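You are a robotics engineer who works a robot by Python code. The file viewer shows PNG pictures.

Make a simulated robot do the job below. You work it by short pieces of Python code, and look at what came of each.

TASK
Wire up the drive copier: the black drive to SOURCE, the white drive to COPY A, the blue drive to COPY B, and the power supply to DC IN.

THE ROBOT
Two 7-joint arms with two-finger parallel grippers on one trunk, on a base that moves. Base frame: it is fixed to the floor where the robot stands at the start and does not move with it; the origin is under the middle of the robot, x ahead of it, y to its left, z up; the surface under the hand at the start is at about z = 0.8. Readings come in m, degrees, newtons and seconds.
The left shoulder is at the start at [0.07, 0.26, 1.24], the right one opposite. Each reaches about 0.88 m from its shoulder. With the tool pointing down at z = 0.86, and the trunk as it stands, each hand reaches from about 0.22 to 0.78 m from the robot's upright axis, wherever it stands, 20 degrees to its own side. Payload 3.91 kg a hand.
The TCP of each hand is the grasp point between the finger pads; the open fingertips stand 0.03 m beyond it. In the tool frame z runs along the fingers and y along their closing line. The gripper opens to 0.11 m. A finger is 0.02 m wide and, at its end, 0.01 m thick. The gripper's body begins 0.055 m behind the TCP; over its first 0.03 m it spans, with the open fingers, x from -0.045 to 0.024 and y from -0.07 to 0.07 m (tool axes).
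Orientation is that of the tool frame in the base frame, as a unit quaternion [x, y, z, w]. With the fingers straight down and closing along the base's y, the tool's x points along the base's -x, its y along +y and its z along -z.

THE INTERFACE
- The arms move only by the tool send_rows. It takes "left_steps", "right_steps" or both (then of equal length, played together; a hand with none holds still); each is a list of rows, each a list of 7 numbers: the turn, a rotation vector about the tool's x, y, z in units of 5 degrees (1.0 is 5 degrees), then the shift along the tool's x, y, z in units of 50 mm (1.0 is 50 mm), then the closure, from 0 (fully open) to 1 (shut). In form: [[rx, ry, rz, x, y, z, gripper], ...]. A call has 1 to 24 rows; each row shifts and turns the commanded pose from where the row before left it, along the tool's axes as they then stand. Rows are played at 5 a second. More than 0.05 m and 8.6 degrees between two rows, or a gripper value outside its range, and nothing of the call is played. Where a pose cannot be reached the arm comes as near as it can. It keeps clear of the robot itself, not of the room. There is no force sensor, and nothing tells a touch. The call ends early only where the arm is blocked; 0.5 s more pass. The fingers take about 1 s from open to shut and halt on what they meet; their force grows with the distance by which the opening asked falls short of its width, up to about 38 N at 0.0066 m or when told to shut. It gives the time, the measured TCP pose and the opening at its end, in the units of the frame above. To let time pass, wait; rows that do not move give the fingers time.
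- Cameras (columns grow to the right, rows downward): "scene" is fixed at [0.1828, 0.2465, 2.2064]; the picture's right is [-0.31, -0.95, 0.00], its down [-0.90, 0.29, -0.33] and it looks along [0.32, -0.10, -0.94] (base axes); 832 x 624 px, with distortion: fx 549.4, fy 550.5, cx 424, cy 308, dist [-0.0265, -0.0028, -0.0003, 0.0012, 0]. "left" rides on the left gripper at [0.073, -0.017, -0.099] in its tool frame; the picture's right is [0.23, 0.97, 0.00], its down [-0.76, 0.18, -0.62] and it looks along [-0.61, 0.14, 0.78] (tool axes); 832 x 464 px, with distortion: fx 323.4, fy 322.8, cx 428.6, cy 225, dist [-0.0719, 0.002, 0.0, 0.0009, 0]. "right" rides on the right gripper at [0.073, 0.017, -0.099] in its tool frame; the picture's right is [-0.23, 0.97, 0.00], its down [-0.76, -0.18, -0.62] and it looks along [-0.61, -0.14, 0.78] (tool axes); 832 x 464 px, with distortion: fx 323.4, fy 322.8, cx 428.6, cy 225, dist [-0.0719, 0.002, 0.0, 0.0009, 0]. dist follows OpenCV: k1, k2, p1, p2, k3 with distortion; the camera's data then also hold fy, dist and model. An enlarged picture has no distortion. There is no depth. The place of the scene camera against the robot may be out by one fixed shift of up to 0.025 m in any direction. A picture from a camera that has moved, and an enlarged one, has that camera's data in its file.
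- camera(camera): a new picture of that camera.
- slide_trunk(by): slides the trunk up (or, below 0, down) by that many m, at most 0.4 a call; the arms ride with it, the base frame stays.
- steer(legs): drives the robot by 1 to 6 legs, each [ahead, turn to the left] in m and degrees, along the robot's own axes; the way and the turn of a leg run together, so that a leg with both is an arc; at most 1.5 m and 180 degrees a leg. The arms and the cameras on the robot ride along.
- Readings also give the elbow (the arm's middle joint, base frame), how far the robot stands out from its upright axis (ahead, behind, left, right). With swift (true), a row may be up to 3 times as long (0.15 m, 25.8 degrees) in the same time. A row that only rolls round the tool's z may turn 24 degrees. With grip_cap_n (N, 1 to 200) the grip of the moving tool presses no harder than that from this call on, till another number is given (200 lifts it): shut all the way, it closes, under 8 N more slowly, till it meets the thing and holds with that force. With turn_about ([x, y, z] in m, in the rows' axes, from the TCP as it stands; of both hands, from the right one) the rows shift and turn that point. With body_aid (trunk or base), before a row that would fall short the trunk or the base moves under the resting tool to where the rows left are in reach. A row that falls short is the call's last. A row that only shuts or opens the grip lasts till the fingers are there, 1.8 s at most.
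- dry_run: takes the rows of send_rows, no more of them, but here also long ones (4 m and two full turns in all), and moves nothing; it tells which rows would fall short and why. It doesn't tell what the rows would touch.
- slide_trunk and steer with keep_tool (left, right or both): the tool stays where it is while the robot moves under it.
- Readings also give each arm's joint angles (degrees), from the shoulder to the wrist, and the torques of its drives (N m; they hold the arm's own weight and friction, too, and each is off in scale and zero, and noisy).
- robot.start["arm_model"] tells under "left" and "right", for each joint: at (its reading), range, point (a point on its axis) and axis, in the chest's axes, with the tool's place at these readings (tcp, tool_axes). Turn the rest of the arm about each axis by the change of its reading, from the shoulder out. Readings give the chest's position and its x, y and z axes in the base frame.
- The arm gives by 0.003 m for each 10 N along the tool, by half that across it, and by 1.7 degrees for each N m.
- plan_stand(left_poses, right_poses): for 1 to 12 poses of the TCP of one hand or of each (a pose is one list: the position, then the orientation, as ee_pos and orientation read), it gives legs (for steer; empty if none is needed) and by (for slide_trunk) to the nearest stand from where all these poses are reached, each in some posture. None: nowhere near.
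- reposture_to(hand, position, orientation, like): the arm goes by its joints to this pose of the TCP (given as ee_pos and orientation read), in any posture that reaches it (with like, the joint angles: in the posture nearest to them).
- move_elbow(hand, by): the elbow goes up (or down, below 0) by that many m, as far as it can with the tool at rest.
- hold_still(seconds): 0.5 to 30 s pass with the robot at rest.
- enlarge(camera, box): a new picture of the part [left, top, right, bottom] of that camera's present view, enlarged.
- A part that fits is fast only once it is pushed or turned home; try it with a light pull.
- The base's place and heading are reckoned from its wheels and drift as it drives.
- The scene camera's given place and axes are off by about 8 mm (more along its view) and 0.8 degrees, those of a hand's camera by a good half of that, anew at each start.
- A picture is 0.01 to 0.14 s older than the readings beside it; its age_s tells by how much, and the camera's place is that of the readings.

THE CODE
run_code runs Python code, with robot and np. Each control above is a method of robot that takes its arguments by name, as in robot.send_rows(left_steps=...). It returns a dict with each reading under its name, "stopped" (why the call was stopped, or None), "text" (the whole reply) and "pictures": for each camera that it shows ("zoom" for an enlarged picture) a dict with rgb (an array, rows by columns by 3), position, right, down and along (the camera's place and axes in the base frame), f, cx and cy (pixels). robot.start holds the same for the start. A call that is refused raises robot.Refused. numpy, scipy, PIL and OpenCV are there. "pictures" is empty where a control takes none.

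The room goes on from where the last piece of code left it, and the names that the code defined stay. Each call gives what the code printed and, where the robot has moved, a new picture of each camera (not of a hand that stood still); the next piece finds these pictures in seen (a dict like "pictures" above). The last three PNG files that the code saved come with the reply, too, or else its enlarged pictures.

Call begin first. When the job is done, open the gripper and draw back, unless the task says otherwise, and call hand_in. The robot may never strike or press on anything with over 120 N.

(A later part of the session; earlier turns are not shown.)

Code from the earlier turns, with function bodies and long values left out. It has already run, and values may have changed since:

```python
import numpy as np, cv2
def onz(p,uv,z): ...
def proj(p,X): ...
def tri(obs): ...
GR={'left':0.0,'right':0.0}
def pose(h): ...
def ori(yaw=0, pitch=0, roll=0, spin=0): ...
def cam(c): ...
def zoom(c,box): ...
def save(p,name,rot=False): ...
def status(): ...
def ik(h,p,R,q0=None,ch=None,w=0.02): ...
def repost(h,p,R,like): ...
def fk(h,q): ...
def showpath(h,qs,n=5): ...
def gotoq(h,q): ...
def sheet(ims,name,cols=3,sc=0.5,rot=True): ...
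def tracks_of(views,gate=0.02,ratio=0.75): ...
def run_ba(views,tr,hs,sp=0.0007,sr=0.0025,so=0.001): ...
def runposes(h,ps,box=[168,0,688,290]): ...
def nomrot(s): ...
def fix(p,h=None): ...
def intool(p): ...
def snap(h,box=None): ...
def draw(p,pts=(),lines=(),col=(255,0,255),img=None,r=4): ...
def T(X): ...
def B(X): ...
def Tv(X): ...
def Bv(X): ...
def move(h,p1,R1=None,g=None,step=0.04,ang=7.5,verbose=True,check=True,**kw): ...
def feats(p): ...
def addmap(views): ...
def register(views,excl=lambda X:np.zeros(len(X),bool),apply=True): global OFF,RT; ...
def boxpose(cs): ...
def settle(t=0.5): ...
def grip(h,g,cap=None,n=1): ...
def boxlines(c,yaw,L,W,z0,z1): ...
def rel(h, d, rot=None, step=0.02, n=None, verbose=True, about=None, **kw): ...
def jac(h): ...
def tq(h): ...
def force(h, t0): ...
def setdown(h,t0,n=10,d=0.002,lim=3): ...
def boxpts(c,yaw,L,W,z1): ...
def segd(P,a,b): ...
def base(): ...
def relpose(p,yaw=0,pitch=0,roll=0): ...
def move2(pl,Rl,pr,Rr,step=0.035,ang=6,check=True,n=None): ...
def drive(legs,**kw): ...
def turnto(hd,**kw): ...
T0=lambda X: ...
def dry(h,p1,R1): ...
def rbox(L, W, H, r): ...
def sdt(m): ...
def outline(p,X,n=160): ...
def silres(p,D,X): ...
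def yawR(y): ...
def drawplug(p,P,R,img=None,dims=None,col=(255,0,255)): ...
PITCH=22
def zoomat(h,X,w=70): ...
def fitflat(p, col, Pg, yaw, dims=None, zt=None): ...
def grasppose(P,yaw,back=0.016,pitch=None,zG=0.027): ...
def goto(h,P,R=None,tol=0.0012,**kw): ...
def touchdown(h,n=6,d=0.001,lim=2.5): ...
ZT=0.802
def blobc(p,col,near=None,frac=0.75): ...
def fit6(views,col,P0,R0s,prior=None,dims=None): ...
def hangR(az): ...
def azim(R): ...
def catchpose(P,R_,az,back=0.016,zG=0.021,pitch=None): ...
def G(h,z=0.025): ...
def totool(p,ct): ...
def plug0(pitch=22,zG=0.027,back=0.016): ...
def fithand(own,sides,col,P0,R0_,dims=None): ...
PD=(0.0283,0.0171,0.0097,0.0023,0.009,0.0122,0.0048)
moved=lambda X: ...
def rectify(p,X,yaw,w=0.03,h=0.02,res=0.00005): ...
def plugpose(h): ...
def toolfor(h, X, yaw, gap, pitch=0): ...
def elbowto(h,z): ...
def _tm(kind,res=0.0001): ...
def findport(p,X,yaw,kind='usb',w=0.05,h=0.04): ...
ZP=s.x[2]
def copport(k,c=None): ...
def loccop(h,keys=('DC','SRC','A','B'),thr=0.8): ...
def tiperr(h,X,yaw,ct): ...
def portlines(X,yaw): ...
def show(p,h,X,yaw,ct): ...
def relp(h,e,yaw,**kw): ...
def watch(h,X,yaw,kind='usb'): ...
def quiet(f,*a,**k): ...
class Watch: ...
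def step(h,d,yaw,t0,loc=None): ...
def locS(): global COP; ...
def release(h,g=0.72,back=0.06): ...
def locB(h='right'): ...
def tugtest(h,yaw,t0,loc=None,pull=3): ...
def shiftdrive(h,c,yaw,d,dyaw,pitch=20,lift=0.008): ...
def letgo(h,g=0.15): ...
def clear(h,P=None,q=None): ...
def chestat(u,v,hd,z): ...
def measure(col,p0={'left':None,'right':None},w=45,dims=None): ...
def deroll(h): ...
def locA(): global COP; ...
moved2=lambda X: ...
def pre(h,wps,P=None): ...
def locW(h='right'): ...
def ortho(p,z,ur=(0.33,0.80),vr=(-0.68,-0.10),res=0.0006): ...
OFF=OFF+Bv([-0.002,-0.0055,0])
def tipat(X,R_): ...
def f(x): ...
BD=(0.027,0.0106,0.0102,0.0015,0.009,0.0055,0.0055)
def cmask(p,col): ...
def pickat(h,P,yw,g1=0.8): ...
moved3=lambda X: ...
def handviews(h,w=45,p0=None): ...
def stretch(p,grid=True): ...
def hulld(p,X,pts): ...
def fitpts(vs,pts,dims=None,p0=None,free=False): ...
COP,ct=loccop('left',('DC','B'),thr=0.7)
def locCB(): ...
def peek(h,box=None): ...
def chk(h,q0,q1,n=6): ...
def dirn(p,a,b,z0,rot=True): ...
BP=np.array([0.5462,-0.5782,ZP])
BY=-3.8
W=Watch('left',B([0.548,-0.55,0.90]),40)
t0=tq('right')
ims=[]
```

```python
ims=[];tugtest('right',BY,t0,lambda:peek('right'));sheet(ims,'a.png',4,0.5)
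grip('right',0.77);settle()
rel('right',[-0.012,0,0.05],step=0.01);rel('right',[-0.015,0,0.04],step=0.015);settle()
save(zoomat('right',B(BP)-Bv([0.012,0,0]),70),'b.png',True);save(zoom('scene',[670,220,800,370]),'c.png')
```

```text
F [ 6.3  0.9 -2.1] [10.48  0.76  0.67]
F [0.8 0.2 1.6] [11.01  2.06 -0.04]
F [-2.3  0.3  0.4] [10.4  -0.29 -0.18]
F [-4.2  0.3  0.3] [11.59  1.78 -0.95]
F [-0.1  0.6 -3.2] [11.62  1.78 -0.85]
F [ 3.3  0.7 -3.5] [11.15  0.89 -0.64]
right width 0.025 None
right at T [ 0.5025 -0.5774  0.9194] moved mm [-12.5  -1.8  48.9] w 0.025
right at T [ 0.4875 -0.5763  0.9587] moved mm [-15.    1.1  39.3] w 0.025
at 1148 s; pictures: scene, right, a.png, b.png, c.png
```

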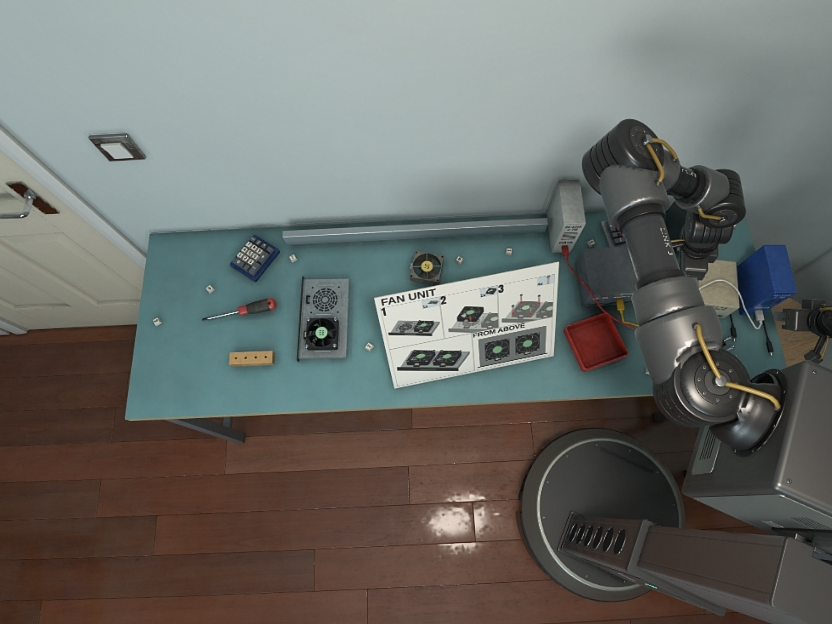

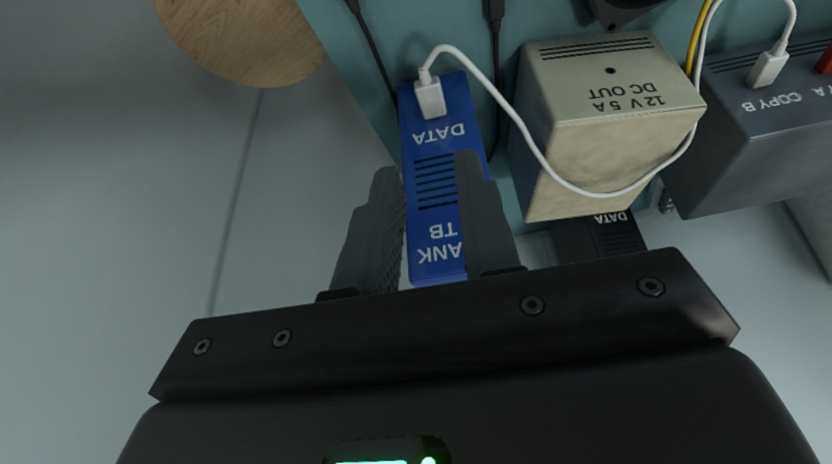

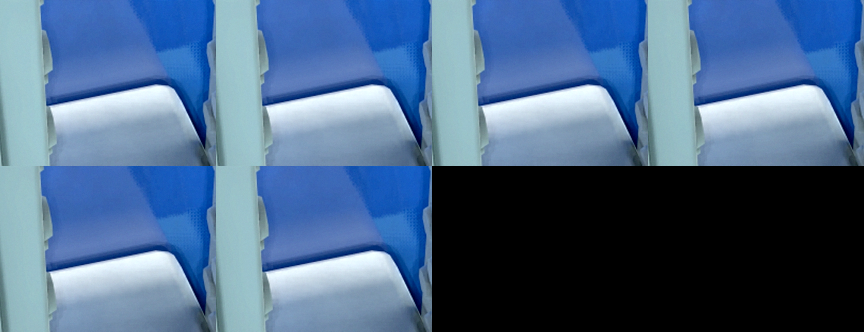

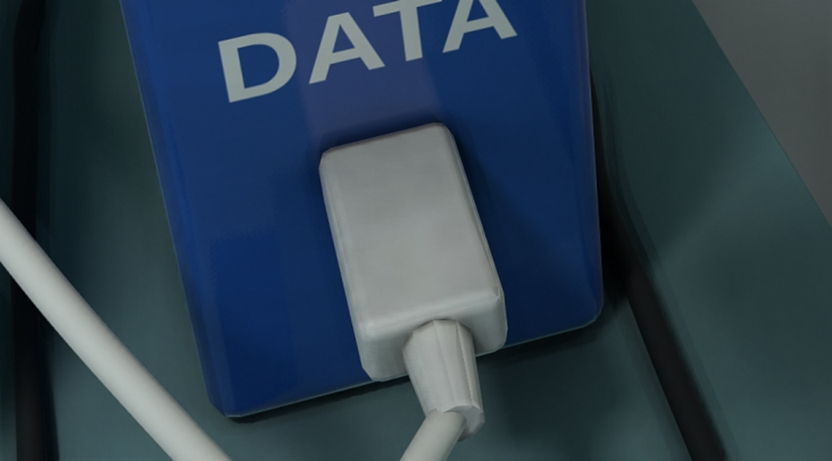

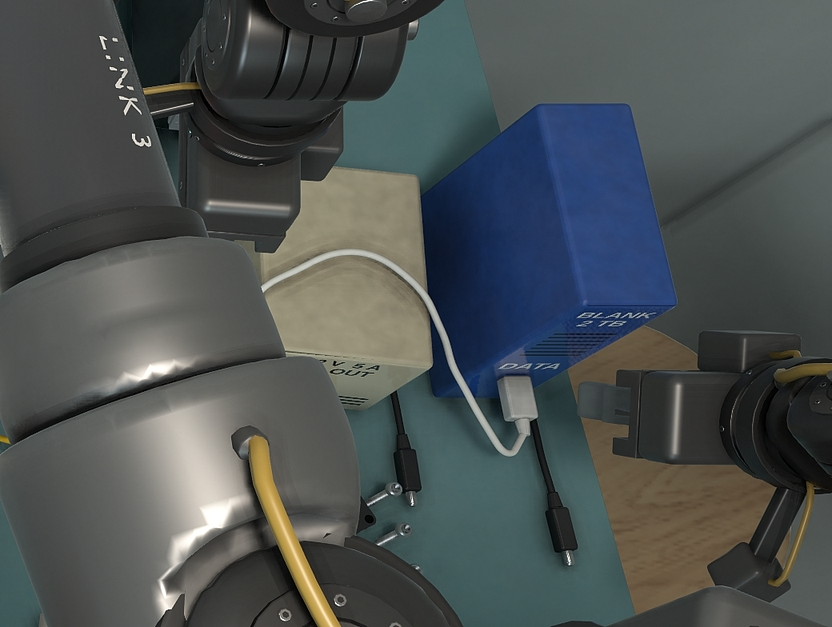

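```python
import inspect
names="T,B,Tv,Bv,ori,yawR,pose,upd,status,base,relpose,move,move2,goto,rel,relp,dry,grip,settle,drive,turnto,elbowto,repost,showpath,chk,pre,chestat,fk,ik,iks,clear,tq,force,setdown,touchdown,step,tugtest,release,pickat,tipat,snap,zoomat,zoom,cam,save,sheet,stretch,ortho,draw,proj,onz,tri,dirn,register,moved3,cmask,fitflat,grasppose,fit6,hangR,azim,catchpose,fithand,measure,handviews,fitpts,deroll,plug0,drawplug,toolfor,findport,copport,loccop,tiperr,show,peek,quiet".split(',')
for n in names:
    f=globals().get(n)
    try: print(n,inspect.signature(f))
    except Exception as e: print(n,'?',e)
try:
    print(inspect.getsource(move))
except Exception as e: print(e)
status()
```

```text
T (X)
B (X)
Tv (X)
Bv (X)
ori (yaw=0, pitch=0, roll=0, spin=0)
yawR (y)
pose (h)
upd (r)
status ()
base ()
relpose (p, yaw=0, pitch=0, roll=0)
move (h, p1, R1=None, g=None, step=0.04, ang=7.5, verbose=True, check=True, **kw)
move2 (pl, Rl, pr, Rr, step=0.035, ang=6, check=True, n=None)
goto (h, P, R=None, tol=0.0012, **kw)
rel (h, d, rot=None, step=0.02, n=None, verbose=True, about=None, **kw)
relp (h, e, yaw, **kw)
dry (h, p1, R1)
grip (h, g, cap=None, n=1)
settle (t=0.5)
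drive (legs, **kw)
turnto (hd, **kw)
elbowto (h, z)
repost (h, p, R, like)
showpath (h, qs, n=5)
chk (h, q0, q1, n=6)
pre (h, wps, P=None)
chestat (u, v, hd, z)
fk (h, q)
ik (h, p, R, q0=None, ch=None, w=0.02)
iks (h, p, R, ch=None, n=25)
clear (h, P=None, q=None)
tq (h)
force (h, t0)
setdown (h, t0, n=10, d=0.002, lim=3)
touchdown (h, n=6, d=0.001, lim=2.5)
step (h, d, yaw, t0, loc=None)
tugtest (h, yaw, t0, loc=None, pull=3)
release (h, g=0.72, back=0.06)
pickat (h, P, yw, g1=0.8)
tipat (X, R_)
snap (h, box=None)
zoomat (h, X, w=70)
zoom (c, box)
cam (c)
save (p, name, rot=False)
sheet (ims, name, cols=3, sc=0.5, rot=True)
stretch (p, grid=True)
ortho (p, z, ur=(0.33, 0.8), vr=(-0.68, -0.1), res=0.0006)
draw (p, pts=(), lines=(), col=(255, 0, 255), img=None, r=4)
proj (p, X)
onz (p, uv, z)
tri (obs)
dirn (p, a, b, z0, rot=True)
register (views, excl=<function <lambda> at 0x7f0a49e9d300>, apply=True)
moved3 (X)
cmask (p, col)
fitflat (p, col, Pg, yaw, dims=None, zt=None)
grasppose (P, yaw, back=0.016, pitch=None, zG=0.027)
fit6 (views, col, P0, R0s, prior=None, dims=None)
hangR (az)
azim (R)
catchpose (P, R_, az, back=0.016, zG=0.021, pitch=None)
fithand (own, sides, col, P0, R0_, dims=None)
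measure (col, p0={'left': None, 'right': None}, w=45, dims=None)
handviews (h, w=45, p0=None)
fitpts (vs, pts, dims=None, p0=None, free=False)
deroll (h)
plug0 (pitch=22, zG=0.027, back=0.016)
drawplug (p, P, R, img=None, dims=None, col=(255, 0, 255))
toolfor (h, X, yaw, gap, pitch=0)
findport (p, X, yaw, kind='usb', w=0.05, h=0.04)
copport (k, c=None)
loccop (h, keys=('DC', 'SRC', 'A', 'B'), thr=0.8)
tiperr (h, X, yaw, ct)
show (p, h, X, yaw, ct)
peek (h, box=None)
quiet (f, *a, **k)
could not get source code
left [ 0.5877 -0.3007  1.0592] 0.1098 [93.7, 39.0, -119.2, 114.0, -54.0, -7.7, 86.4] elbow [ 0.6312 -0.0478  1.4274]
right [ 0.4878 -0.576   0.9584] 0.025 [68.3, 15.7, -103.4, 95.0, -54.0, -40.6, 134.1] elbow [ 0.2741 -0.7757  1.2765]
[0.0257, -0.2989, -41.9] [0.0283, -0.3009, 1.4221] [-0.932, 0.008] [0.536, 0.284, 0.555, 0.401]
at 1148 s; pictures: none, as the robot has not moved
```

```python
ps=cam('scene');save(ps,'a.png')
z=zoom('scene',[560,130,832,400]);save(z,'b.png')
pl=cam('left');save(pl,'c.png')
print(base())
print(BD,PD,COP,ZT,ZP)
print(OFF)
```

```text
(np.float64(0.06446532062675678), np.float64(-0.28650932804340806), np.float64(-28.374311897626598))
(0.027, 0.0106, 0.0102, 0.0015, 0.009, 0.0055, 0.0055) (0.0283, 0.0171, 0.0097, 0.0023, 0.009, 0.0122, 0.0048) [ 0.5939 -0.2212  0.8479 -0.8389] 0.802 0.8453538780097571
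[ 0.03   -0.0053  0.    ]
at 1148 s; pictures: a.png, b.png, c.png
```

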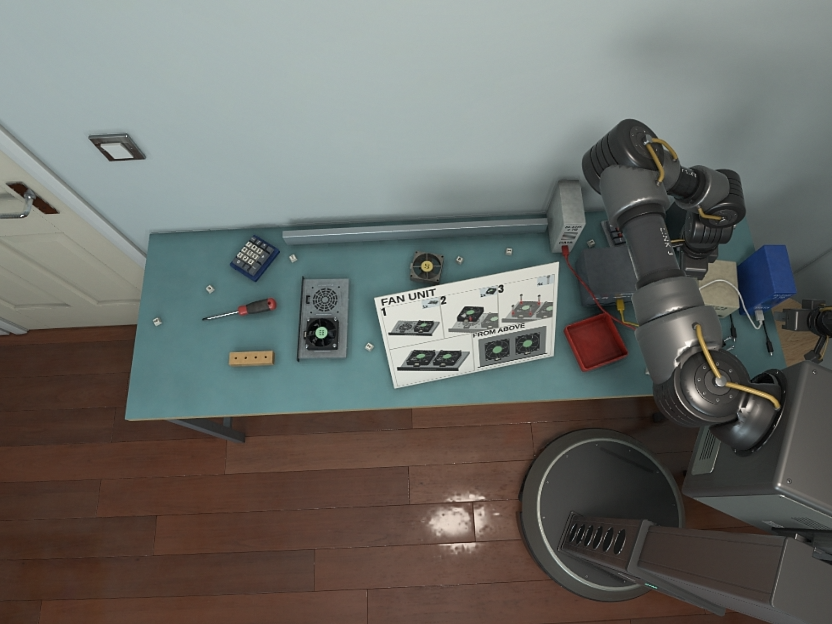

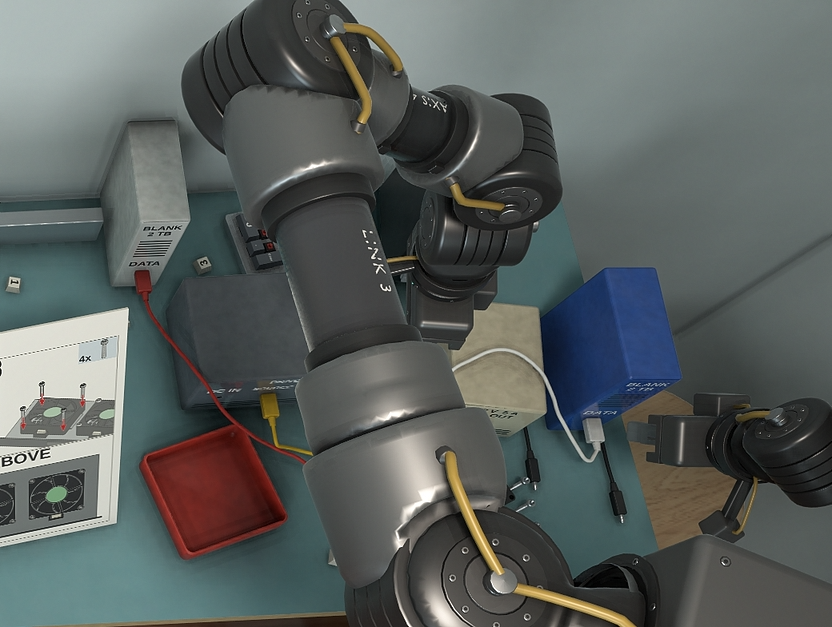

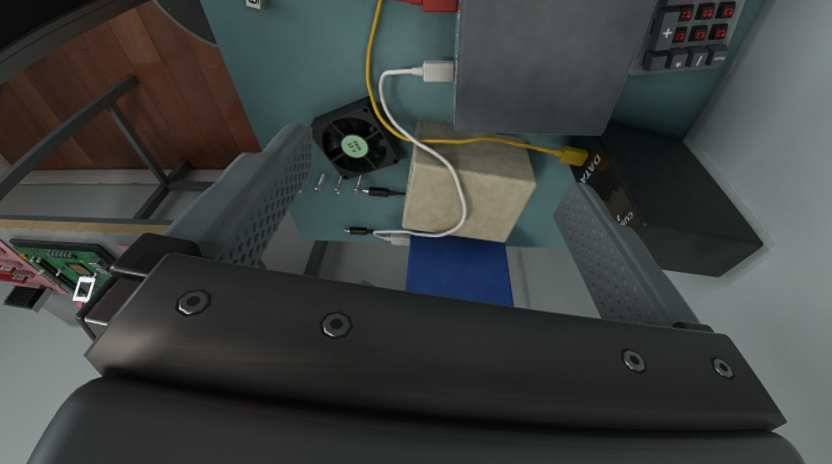

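```python
z=zoom('scene',[680,220,820,380]);save(z,'a.png')
z2=zoom('left',[290,130,560,290]);save(z2,'b.png')
pr=cam('right');save(pr,'c.png')
```

```text
at 1148 s; pictures: a.png, b.png, c.png
```

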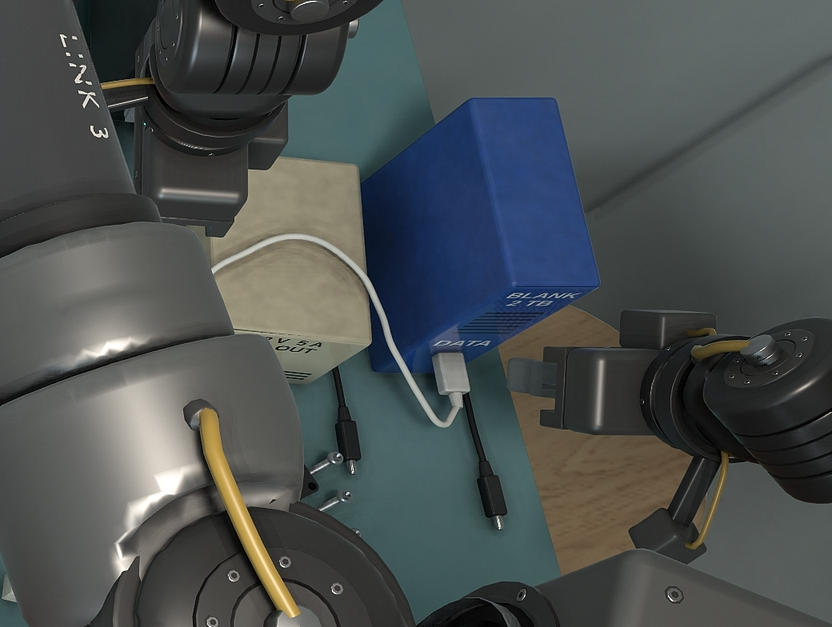

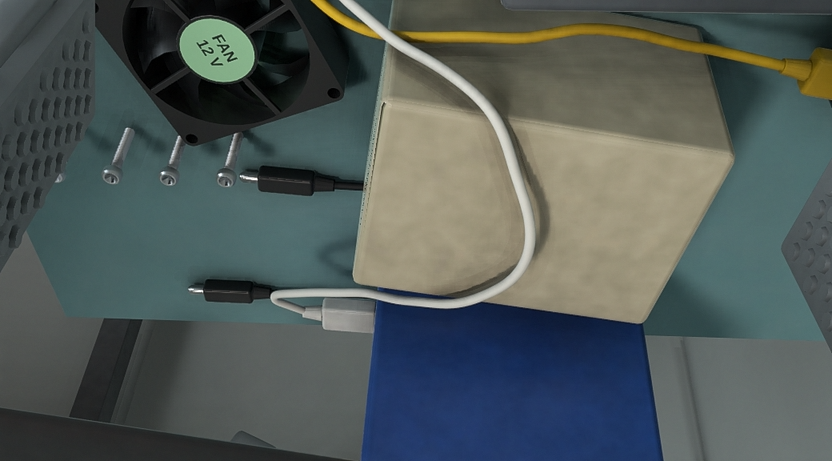

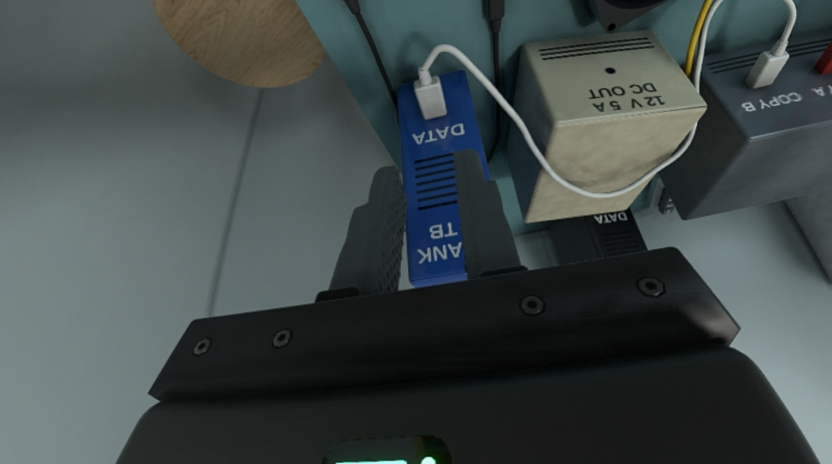

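```python
try:
    pre('left',[(np.array([0.56,-0.24,1.06]),ori(-80,10)),(np.array([0.53,-0.19,1.04]),ori(-60,15)),(np.array([0.52,-0.19,1.02]),ori(-45,20))])
except Exception as e: print('err',e)
for j in robot.start['arm_model']['left']['joints'] if 'joints' in robot.start['arm_model']['left'] else []: print(j['range'])
print(robot.start['arm_model']['left'].keys() if hasattr(robot.start['arm_model']['left'],'keys') else type(robot.start['arm_model']['left']))
print(clear('left'))
```

```text
[ 0.57  -0.104  1.06 ] [ 77  75 -99 128 -64 -16  87] 0.0 16 [0.53 0.16 1.39] {'upper': 267, 'fore': 214, 'wrist': 107, 'body': 63, 'cam': 85, 'fing': 70}
[ 0.529 -0.063  1.04 ] [ 34  86 -67 135 -52 -27  95] 0.0 9 [0.47 0.22 1.38] {'upper': 275, 'fore': 194, 'wrist': 102, 'body': 36, 'cam': 124, 'fing': 6}
[ 0.52  -0.065  1.02 ] [ 14  86 -57 136 -36 -38  99] 0.0 8 [0.46 0.22 1.37] {'upper': 270, 'fore': 176, 'wrist': 107, 'body': 35, 'cam': 141, 'fing': 0}
dict_keys(['at', 'range', 'point', 'axis', 'slides', 'tcp', 'tool_axes'])
{'upper': 302, 'fore': 293, 'wrist': 250, 'body': 255, 'cam': 175, 'fing': 269}
at 1148 s; pictures: none, as the robot has not moved
```

```python
import dis,io
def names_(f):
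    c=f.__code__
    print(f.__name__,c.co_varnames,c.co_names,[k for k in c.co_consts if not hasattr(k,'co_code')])
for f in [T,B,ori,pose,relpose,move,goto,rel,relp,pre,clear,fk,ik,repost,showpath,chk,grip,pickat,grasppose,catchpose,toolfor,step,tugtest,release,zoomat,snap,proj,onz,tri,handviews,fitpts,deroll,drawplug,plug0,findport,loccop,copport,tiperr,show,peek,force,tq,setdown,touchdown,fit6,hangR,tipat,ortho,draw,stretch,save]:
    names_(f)
print(pose('left'))
print(ori(-103,10))
print(relpose([0.5,0,1.2],0,0))
print(robot.start['arm_model']['left']['range'])
```

```text
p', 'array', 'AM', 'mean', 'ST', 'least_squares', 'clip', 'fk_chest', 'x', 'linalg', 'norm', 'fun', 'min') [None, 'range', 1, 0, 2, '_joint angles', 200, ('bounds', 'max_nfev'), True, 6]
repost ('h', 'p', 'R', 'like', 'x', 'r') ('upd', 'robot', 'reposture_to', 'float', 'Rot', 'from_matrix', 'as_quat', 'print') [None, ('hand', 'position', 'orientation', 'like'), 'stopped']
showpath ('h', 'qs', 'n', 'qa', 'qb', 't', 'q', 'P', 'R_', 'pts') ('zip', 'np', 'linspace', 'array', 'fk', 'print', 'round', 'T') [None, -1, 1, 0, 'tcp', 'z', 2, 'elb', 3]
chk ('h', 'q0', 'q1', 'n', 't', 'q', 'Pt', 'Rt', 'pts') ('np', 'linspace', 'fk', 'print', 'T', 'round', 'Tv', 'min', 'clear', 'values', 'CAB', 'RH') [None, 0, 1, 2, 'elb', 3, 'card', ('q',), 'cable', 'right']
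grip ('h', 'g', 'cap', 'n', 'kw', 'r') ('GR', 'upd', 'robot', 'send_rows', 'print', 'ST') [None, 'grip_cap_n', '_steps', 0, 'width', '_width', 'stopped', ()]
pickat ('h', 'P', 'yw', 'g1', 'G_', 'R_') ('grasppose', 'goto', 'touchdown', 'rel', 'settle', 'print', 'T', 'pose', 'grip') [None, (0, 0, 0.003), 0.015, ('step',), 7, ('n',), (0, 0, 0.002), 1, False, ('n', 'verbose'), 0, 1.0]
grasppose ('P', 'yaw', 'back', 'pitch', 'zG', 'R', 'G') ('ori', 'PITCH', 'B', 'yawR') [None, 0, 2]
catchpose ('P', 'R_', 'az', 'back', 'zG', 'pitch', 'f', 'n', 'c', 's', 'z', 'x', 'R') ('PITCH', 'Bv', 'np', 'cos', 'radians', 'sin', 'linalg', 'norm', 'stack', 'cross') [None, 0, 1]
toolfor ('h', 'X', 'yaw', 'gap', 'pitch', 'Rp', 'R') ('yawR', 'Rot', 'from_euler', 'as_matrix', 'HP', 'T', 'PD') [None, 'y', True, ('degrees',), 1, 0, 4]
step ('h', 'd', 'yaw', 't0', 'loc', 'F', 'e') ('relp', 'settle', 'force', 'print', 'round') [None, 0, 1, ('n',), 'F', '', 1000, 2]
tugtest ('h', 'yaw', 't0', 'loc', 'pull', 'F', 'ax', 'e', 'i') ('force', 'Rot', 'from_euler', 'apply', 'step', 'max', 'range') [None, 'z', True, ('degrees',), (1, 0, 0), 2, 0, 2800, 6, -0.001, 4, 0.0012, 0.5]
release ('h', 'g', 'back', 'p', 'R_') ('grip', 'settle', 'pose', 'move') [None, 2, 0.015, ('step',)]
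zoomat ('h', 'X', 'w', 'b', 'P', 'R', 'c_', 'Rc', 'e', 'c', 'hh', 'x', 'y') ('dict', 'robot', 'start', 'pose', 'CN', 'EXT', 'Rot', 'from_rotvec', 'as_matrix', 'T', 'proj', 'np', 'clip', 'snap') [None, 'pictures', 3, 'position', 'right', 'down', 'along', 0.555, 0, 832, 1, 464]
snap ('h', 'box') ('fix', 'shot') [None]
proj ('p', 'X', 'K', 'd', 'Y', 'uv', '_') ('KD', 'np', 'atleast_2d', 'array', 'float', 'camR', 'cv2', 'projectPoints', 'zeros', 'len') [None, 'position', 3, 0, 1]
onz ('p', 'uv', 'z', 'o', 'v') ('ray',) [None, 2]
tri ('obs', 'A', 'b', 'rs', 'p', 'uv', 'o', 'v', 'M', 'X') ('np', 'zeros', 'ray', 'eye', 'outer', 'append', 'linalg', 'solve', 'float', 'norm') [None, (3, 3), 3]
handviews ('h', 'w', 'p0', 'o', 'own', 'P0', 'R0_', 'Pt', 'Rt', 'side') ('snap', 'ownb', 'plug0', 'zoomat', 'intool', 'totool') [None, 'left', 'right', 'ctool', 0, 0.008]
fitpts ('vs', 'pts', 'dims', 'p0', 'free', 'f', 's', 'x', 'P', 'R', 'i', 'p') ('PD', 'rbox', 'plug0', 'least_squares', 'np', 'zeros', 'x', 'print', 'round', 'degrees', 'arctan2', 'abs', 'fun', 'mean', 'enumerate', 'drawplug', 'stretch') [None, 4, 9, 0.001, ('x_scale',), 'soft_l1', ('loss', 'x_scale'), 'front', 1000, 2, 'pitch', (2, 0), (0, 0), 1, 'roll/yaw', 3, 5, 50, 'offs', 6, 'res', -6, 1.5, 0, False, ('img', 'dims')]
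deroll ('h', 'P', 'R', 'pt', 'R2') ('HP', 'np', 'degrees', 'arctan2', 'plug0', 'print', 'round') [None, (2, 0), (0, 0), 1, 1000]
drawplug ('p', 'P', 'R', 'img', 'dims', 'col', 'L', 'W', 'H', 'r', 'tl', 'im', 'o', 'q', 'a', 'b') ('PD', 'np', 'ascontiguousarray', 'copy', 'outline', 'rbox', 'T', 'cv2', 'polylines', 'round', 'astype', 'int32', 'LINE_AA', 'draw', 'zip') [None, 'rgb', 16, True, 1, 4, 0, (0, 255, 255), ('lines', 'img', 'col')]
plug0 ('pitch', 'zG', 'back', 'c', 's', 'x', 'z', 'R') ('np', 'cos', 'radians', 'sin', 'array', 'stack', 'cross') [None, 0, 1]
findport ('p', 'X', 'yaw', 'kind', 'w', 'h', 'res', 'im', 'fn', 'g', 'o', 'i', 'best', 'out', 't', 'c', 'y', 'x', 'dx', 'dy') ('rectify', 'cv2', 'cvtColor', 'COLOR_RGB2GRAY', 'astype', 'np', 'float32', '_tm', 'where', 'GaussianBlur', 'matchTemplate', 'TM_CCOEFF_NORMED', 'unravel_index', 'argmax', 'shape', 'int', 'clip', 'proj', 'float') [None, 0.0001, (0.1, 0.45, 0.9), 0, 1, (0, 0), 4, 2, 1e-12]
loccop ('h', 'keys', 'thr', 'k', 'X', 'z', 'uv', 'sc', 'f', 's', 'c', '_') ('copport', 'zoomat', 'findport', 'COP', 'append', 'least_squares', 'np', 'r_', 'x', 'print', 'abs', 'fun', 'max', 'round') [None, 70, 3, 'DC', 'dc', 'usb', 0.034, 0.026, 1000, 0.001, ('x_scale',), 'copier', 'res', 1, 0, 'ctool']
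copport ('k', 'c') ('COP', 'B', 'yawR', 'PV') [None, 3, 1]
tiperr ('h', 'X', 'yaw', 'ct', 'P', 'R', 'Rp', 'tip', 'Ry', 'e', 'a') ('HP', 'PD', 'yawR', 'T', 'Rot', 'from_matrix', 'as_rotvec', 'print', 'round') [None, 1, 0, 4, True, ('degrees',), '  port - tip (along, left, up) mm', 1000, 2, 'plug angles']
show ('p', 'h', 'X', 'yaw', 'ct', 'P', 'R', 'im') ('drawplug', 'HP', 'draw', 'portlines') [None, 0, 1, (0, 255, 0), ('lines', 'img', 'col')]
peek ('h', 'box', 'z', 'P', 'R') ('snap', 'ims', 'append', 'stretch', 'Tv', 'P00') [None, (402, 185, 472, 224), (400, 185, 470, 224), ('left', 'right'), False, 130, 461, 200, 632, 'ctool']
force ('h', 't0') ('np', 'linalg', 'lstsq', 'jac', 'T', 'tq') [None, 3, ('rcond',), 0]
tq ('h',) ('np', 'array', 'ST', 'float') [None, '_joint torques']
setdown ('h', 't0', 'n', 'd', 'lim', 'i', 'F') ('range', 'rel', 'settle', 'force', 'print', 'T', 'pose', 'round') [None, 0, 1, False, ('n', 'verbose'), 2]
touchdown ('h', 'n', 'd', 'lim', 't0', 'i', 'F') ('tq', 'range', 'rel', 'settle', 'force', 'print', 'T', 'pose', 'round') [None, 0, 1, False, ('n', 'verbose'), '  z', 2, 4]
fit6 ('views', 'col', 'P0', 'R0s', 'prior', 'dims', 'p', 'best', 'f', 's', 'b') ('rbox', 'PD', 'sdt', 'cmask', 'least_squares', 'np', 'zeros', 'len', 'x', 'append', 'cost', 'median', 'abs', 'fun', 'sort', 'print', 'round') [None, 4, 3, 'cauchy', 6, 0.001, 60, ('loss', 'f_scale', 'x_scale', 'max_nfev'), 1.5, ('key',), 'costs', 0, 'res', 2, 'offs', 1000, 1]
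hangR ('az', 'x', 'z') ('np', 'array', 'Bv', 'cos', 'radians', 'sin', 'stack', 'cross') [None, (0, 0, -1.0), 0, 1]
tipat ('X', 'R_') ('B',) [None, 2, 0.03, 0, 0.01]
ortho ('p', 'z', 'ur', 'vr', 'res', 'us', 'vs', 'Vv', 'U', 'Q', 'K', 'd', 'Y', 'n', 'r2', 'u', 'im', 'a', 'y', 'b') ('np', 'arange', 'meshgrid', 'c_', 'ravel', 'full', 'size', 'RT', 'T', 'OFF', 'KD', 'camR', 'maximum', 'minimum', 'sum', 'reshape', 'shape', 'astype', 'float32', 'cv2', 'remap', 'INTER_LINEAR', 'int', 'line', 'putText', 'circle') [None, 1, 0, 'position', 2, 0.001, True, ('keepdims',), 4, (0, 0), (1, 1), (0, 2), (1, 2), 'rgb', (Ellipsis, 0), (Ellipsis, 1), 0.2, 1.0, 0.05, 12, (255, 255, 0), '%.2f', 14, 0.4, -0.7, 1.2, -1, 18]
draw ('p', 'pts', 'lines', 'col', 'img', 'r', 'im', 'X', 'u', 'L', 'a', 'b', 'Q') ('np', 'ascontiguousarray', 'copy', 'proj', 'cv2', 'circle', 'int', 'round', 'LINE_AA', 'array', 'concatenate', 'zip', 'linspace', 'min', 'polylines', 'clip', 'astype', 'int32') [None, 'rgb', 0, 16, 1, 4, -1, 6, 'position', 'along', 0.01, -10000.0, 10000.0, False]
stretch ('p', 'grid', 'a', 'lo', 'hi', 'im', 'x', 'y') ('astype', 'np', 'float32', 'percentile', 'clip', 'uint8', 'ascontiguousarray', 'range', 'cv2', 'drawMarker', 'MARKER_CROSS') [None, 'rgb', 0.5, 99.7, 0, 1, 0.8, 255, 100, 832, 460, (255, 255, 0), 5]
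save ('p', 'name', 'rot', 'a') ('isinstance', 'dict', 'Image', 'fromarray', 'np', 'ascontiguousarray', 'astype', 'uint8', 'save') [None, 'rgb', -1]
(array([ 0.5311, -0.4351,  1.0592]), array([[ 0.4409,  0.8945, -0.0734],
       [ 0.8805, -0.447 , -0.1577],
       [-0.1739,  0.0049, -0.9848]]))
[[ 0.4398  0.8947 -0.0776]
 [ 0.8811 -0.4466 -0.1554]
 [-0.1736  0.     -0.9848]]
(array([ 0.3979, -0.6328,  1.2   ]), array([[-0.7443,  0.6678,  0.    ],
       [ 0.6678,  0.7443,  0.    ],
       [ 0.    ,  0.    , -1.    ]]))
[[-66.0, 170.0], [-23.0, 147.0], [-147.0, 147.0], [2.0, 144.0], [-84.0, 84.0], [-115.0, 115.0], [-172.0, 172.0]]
at 1148 s; pictures: none, as the robot has not moved
```

```python
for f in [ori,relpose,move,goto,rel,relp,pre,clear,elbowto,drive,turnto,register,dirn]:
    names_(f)
print(PITCH,GR)
pre('left',[(B([0.56,-0.24,1.06]),ori(-80,10)),(B([0.53,-0.19,1.04]),ori(-60,15)),(B([0.52,-0.19,1.02]),ori(-45,20))])
```

```text
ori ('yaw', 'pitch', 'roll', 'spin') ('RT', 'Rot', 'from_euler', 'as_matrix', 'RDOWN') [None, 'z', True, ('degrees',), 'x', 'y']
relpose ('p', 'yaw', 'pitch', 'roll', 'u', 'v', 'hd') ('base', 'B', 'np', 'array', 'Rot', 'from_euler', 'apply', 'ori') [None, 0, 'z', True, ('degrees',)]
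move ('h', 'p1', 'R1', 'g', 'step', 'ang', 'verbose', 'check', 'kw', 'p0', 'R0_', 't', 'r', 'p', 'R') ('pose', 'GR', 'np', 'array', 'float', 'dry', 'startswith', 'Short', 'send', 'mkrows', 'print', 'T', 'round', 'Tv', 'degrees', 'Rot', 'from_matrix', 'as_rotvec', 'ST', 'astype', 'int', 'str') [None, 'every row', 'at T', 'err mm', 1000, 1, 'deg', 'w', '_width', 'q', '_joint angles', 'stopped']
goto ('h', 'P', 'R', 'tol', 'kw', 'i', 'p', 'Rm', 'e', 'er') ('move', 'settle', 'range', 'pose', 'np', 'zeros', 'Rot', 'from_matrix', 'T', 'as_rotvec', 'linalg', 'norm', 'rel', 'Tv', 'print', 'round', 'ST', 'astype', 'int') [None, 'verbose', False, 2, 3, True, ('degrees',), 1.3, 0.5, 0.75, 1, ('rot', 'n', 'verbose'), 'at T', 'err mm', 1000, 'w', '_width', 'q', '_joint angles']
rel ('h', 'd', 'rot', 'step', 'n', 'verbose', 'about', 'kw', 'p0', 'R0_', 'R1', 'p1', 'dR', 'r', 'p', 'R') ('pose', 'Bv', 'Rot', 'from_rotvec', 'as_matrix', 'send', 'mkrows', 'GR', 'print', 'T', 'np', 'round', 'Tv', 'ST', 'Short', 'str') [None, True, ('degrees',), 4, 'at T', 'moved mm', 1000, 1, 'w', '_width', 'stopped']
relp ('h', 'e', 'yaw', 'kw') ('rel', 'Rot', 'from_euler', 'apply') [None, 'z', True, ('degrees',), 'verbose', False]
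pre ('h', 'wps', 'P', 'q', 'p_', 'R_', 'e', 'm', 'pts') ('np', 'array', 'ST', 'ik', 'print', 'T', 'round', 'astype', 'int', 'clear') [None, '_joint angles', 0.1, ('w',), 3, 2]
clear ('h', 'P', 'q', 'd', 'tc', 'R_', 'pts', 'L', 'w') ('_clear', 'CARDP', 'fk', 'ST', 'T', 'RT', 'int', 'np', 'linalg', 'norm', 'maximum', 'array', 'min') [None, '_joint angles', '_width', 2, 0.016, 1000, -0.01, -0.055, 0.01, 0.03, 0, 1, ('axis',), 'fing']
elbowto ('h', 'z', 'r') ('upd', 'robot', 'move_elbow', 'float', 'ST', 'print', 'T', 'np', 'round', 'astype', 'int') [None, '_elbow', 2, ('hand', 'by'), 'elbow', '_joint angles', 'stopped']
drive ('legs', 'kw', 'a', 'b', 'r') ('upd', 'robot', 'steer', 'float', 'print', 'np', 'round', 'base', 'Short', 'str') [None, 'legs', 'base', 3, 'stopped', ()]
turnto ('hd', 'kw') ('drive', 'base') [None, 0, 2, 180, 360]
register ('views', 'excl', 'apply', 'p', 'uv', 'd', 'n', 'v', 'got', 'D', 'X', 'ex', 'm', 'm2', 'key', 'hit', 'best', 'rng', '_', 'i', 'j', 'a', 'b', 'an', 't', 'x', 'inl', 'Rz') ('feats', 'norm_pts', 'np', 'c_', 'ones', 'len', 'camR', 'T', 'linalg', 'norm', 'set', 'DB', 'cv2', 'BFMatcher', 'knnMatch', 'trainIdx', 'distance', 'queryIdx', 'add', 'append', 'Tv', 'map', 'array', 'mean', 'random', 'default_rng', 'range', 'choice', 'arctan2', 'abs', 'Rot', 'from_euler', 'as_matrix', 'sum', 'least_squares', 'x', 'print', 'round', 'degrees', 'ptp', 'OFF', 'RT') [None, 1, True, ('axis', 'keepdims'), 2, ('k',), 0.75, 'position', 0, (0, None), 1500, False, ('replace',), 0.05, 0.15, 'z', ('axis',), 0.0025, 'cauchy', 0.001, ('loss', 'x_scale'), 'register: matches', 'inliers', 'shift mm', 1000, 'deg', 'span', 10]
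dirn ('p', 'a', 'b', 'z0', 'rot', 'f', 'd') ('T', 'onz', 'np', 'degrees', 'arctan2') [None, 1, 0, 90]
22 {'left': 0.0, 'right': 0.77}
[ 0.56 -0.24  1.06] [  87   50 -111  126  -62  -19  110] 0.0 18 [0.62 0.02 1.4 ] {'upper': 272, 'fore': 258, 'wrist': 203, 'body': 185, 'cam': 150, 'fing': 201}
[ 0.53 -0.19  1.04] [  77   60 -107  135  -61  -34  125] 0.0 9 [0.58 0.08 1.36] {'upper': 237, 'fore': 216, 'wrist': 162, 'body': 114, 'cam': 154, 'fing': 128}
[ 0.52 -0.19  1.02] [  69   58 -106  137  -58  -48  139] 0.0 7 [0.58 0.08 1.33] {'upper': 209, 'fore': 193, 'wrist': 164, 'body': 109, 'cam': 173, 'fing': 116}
at 1148 s; pictures: none, as the robot has not moved
```

```python
move('left',B([0.56,-0.24,1.06]),ori(-80,10),g=0.0)
move('left',B([0.53,-0.20,1.02]),ori(-45,18))
settle()
print(clear('left'))
p=snap('left');save(p,'a.png',rot=True)
z=zoomat('left',B([0.57,-0.19,0.85]),w=130);save(z,'b.png',rot=True)
VRED1=p
```

```text
left at T [ 0.5604 -0.2378  1.0592] err mm [ 0.4  2.2 -0.8] deg [0.2 0.1 0. ] w 0.1098 q [  95   47 -122  127  -55  -17  112]
left at T [ 0.5308 -0.2005  1.0204] err mm [ 0.8 -0.5  0.4] deg [-0.   0.1 -0. ] w 0.1098 q [  86   52 -126  135  -50  -44  143]
{'upper': 251, 'fore': 210, 'wrist': 167, 'body': 115, 'cam': 174, 'fing': 125}
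at 1152 s; pictures: scene, left, a.png, b.png
```

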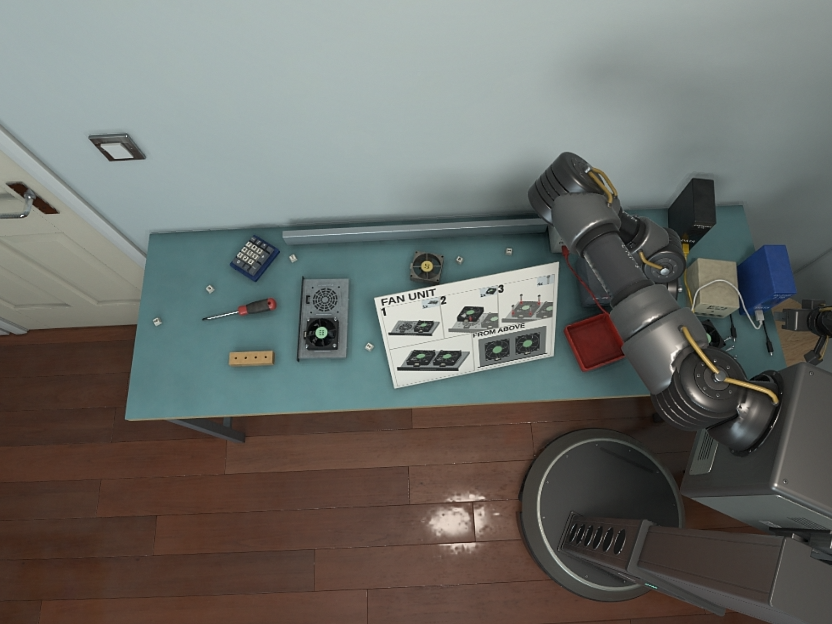

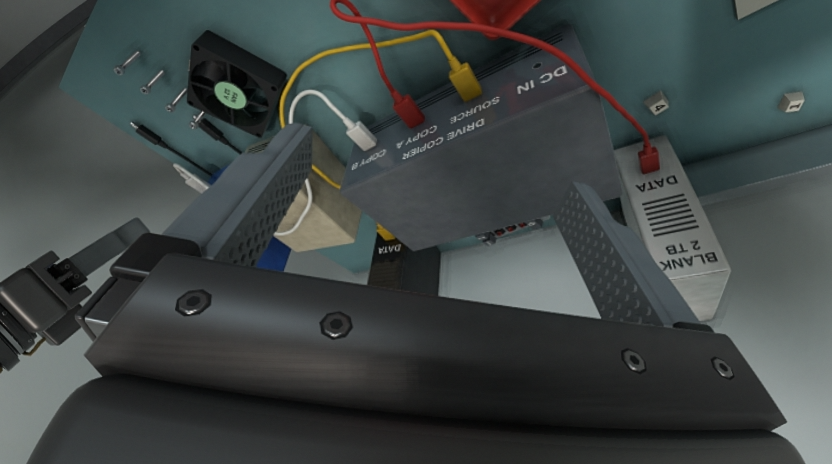

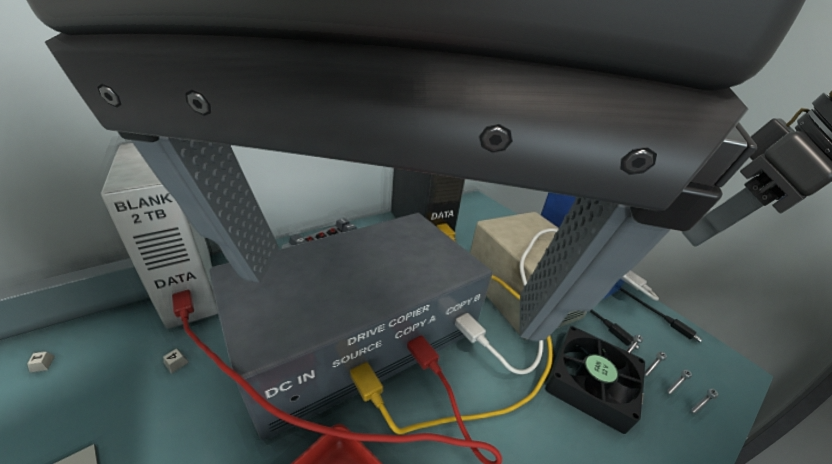

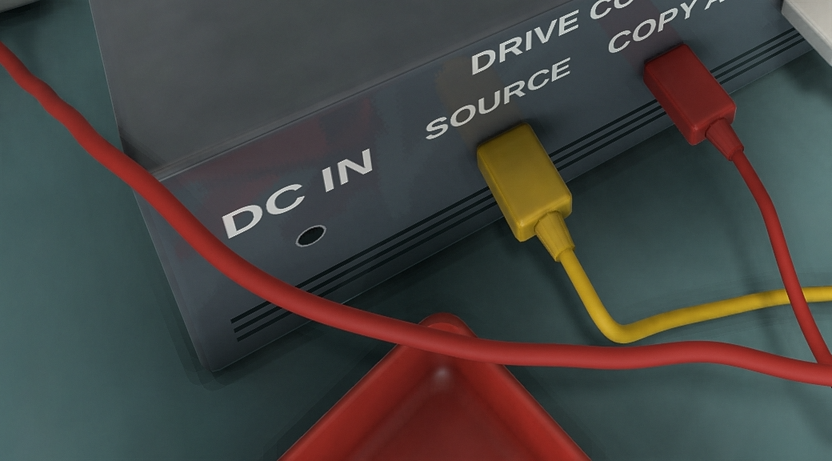

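```python
move('left',B([0.575,-0.275,1.02]),ori(-55,10))
settle()
VRED2=snap('left')
save(stretch(VRED1),'a.png');save(stretch(VRED2),'b.png')
```

```text
left at T [ 0.5751 -0.2752  1.0206] err mm [ 0.1 -0.2  0.6] deg [ 0.3 -0.   0.3] w 0.1098 q [  88   39 -122  118  -54  -24  137]
at 1153 s; pictures: scene, left, a.png, b.png
```

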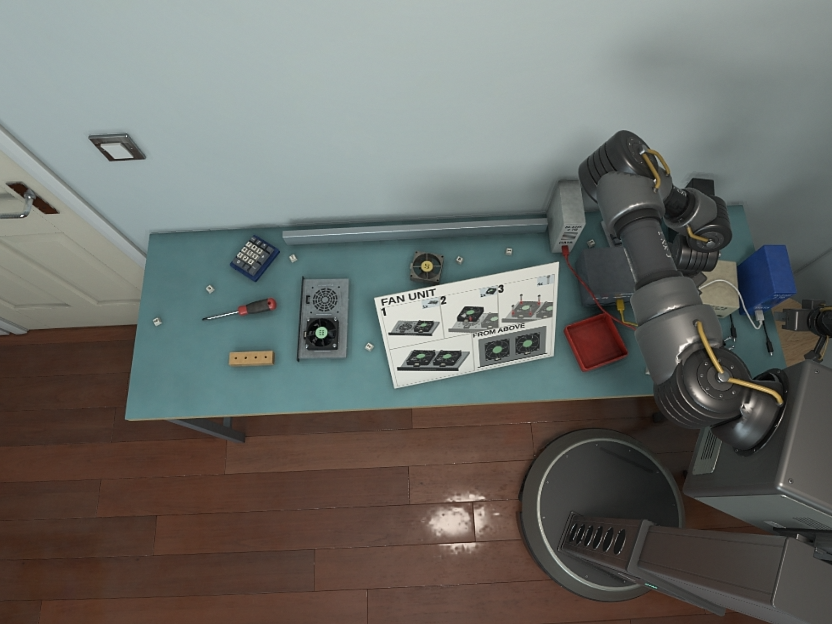

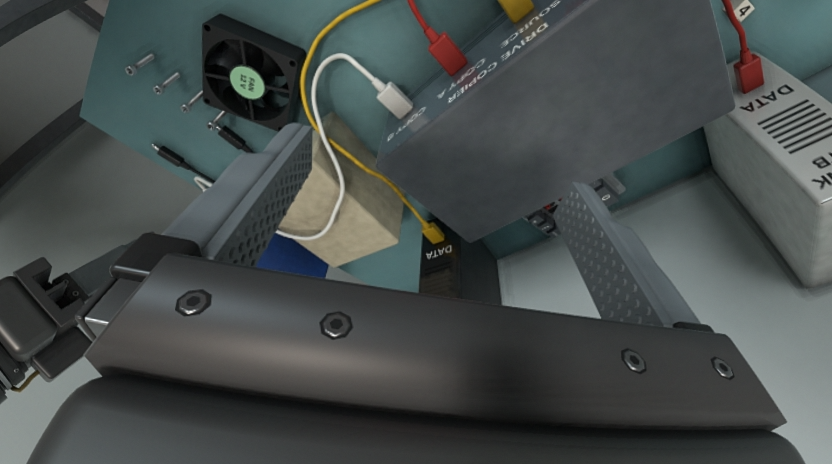

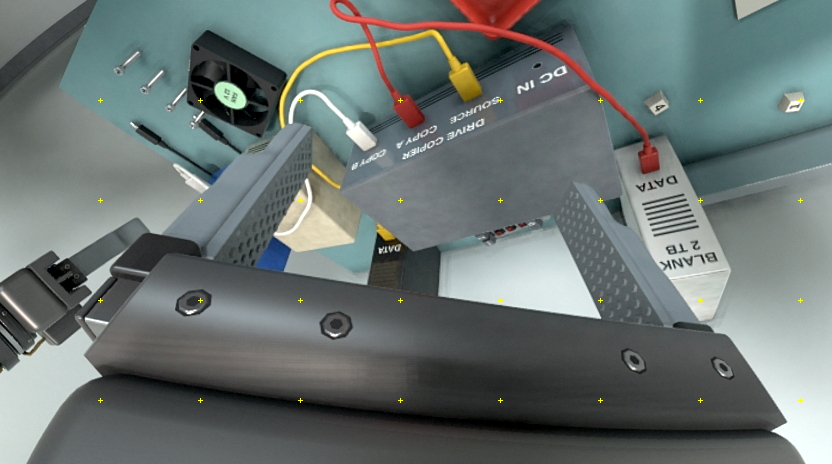

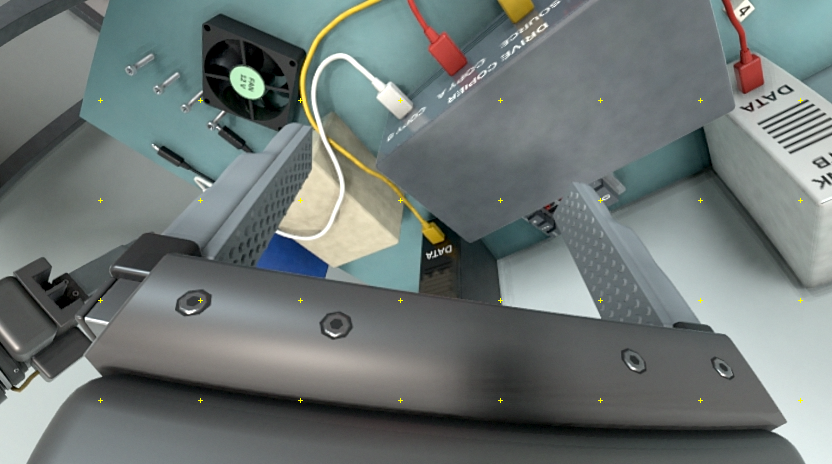

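```python
pre('left',[(B([0.51,-0.29,1.0]),ori(-35,5))])
move('left',B([0.51,-0.29,1.0]),ori(-35,5))
settle()
VRED2=snap('left')
save(stretch(VRED2),'b.png')
```

```text
[ 0.51 -0.29  1.  ] [  81   30 -117  121  -66  -27  172] 0.0 0 [ 0.63 -0.11  1.36] {'upper': 247, 'fore': 258, 'wrist': 256, 'body': 205, 'cam': 264, 'fing': 206}
left at T [ 0.5116 -0.2904  1.0011] err mm [ 1.6 -0.4  1.1] deg [-0.1 -0.1 -0.3] w 0.1098 q [  85   28 -122  122  -61  -27  173]
at 1155 s; pictures: scene, left, b.png
```

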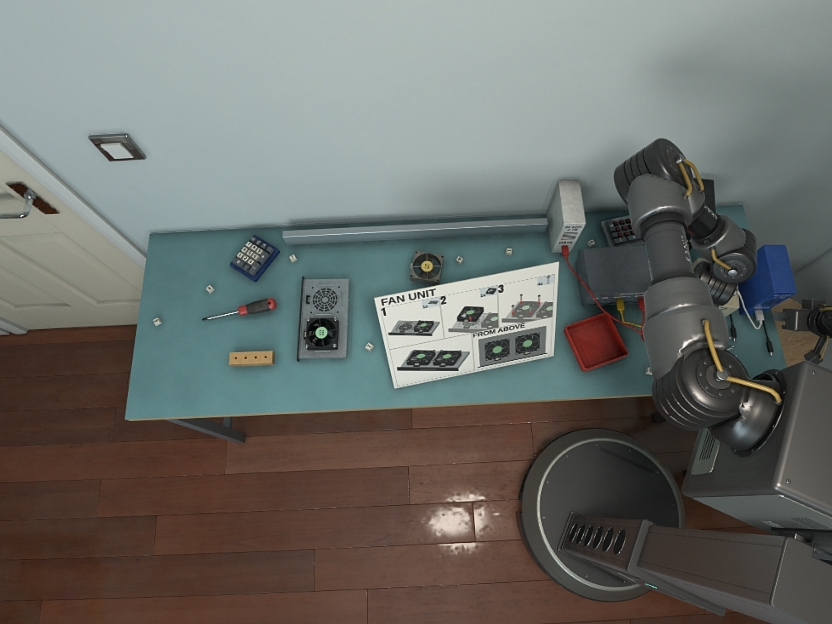

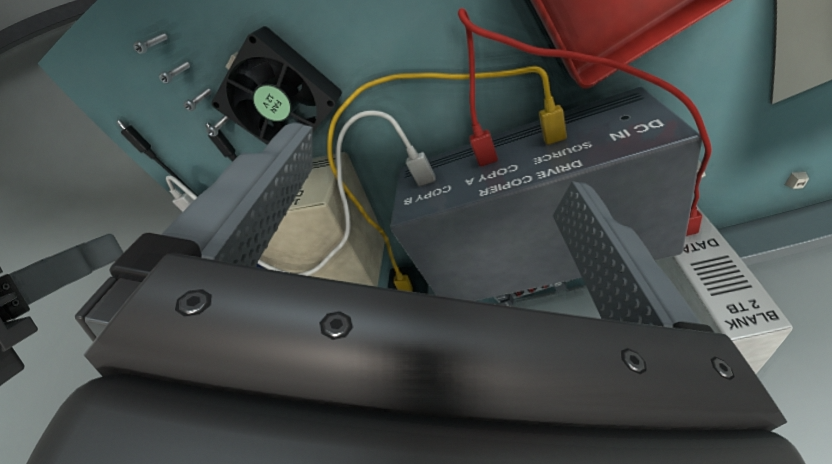

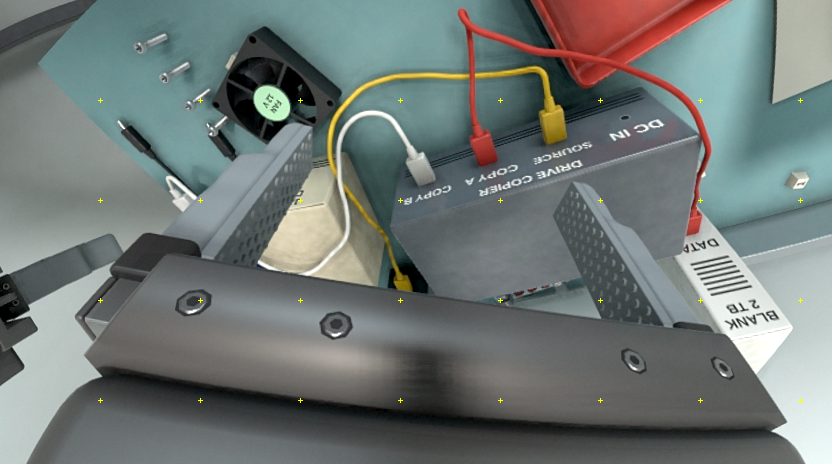

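```python
def dens(L,n=30):
    L=np.array(L,float);return np.concatenate([np.linspace(a,b,n,endpoint=False) for a,b in zip(L[:-1],L[1:])]+[L[-1:]])
def curve3(p1,L1,p2,L2):
    D=dens(L2);out=[]
    for a in L1:
        best=None
        for b in D:
            r=tri([(p1,a),(p2,b)])
            X,e=r if isinstance(r,tuple) else (r,0)
            e=np.max(e)
            if best is None or e<best[0]: best=(e,X,b)
        print(a,T(best[1]).round(3),round(best[0]*1000,2),best[2].round())
        out.append(best[1])
    return out
L1=[(640,128),(622,110),(600,91),(580,72),(560,55),(530,41),(500,33),(470,27),(440,24),(410,27),(380,23),(352,18),(335,8)]
L2=[(696,205),(702,175),(708,150),(703,125),(688,100),(660,82),(620,66),(590,58),(555,53),(530,50),(495,38),(470,25),(461,13)]
RC=curve3(VRED1,L1,VRED2,L2)
print(T(tri([(VRED1,(537,65)),(VRED2,(625,117))])[0]))
```

```text
(640, 128) [ 0.68  -0.11   0.862] 0.16 [699. 190.]
(622, 110) [ 0.635 -0.124  0.883] 0.07 [704. 168.]
(600, 91) [ 0.598 -0.137  0.9  ] 0.14 [707. 144.]
(580, 72) [ 0.577 -0.145  0.903] 0.0 [701. 122.]
(560, 55) [ 0.562 -0.152  0.902] 0.06 [690. 102.]
(530, 41) [ 0.549 -0.165  0.897] 0.07 [665.  85.]
(500, 33) [ 0.538 -0.178  0.892] 0.09 [637.  73.]
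(470, 27) [ 0.528 -0.193  0.886] 0.03 [607.  63.]
(440, 24) [ 0.521 -0.209  0.878] 0.01 [572.  56.]
(410, 27) [ 0.511 -0.225  0.881] 0.0 [545.  52.]
(380, 23) [ 0.501 -0.242  0.875] 0.06 [510.  43.]
(352, 18) [ 0.489 -0.256  0.874] 0.03 [482.  32.]
(335, 8) [ 0.48  -0.263  0.87 ] 0.02 [465.  18.]
[ 0.5921 -0.169   0.8501]
at 1155 s; pictures: none, as the robot has not moved
```

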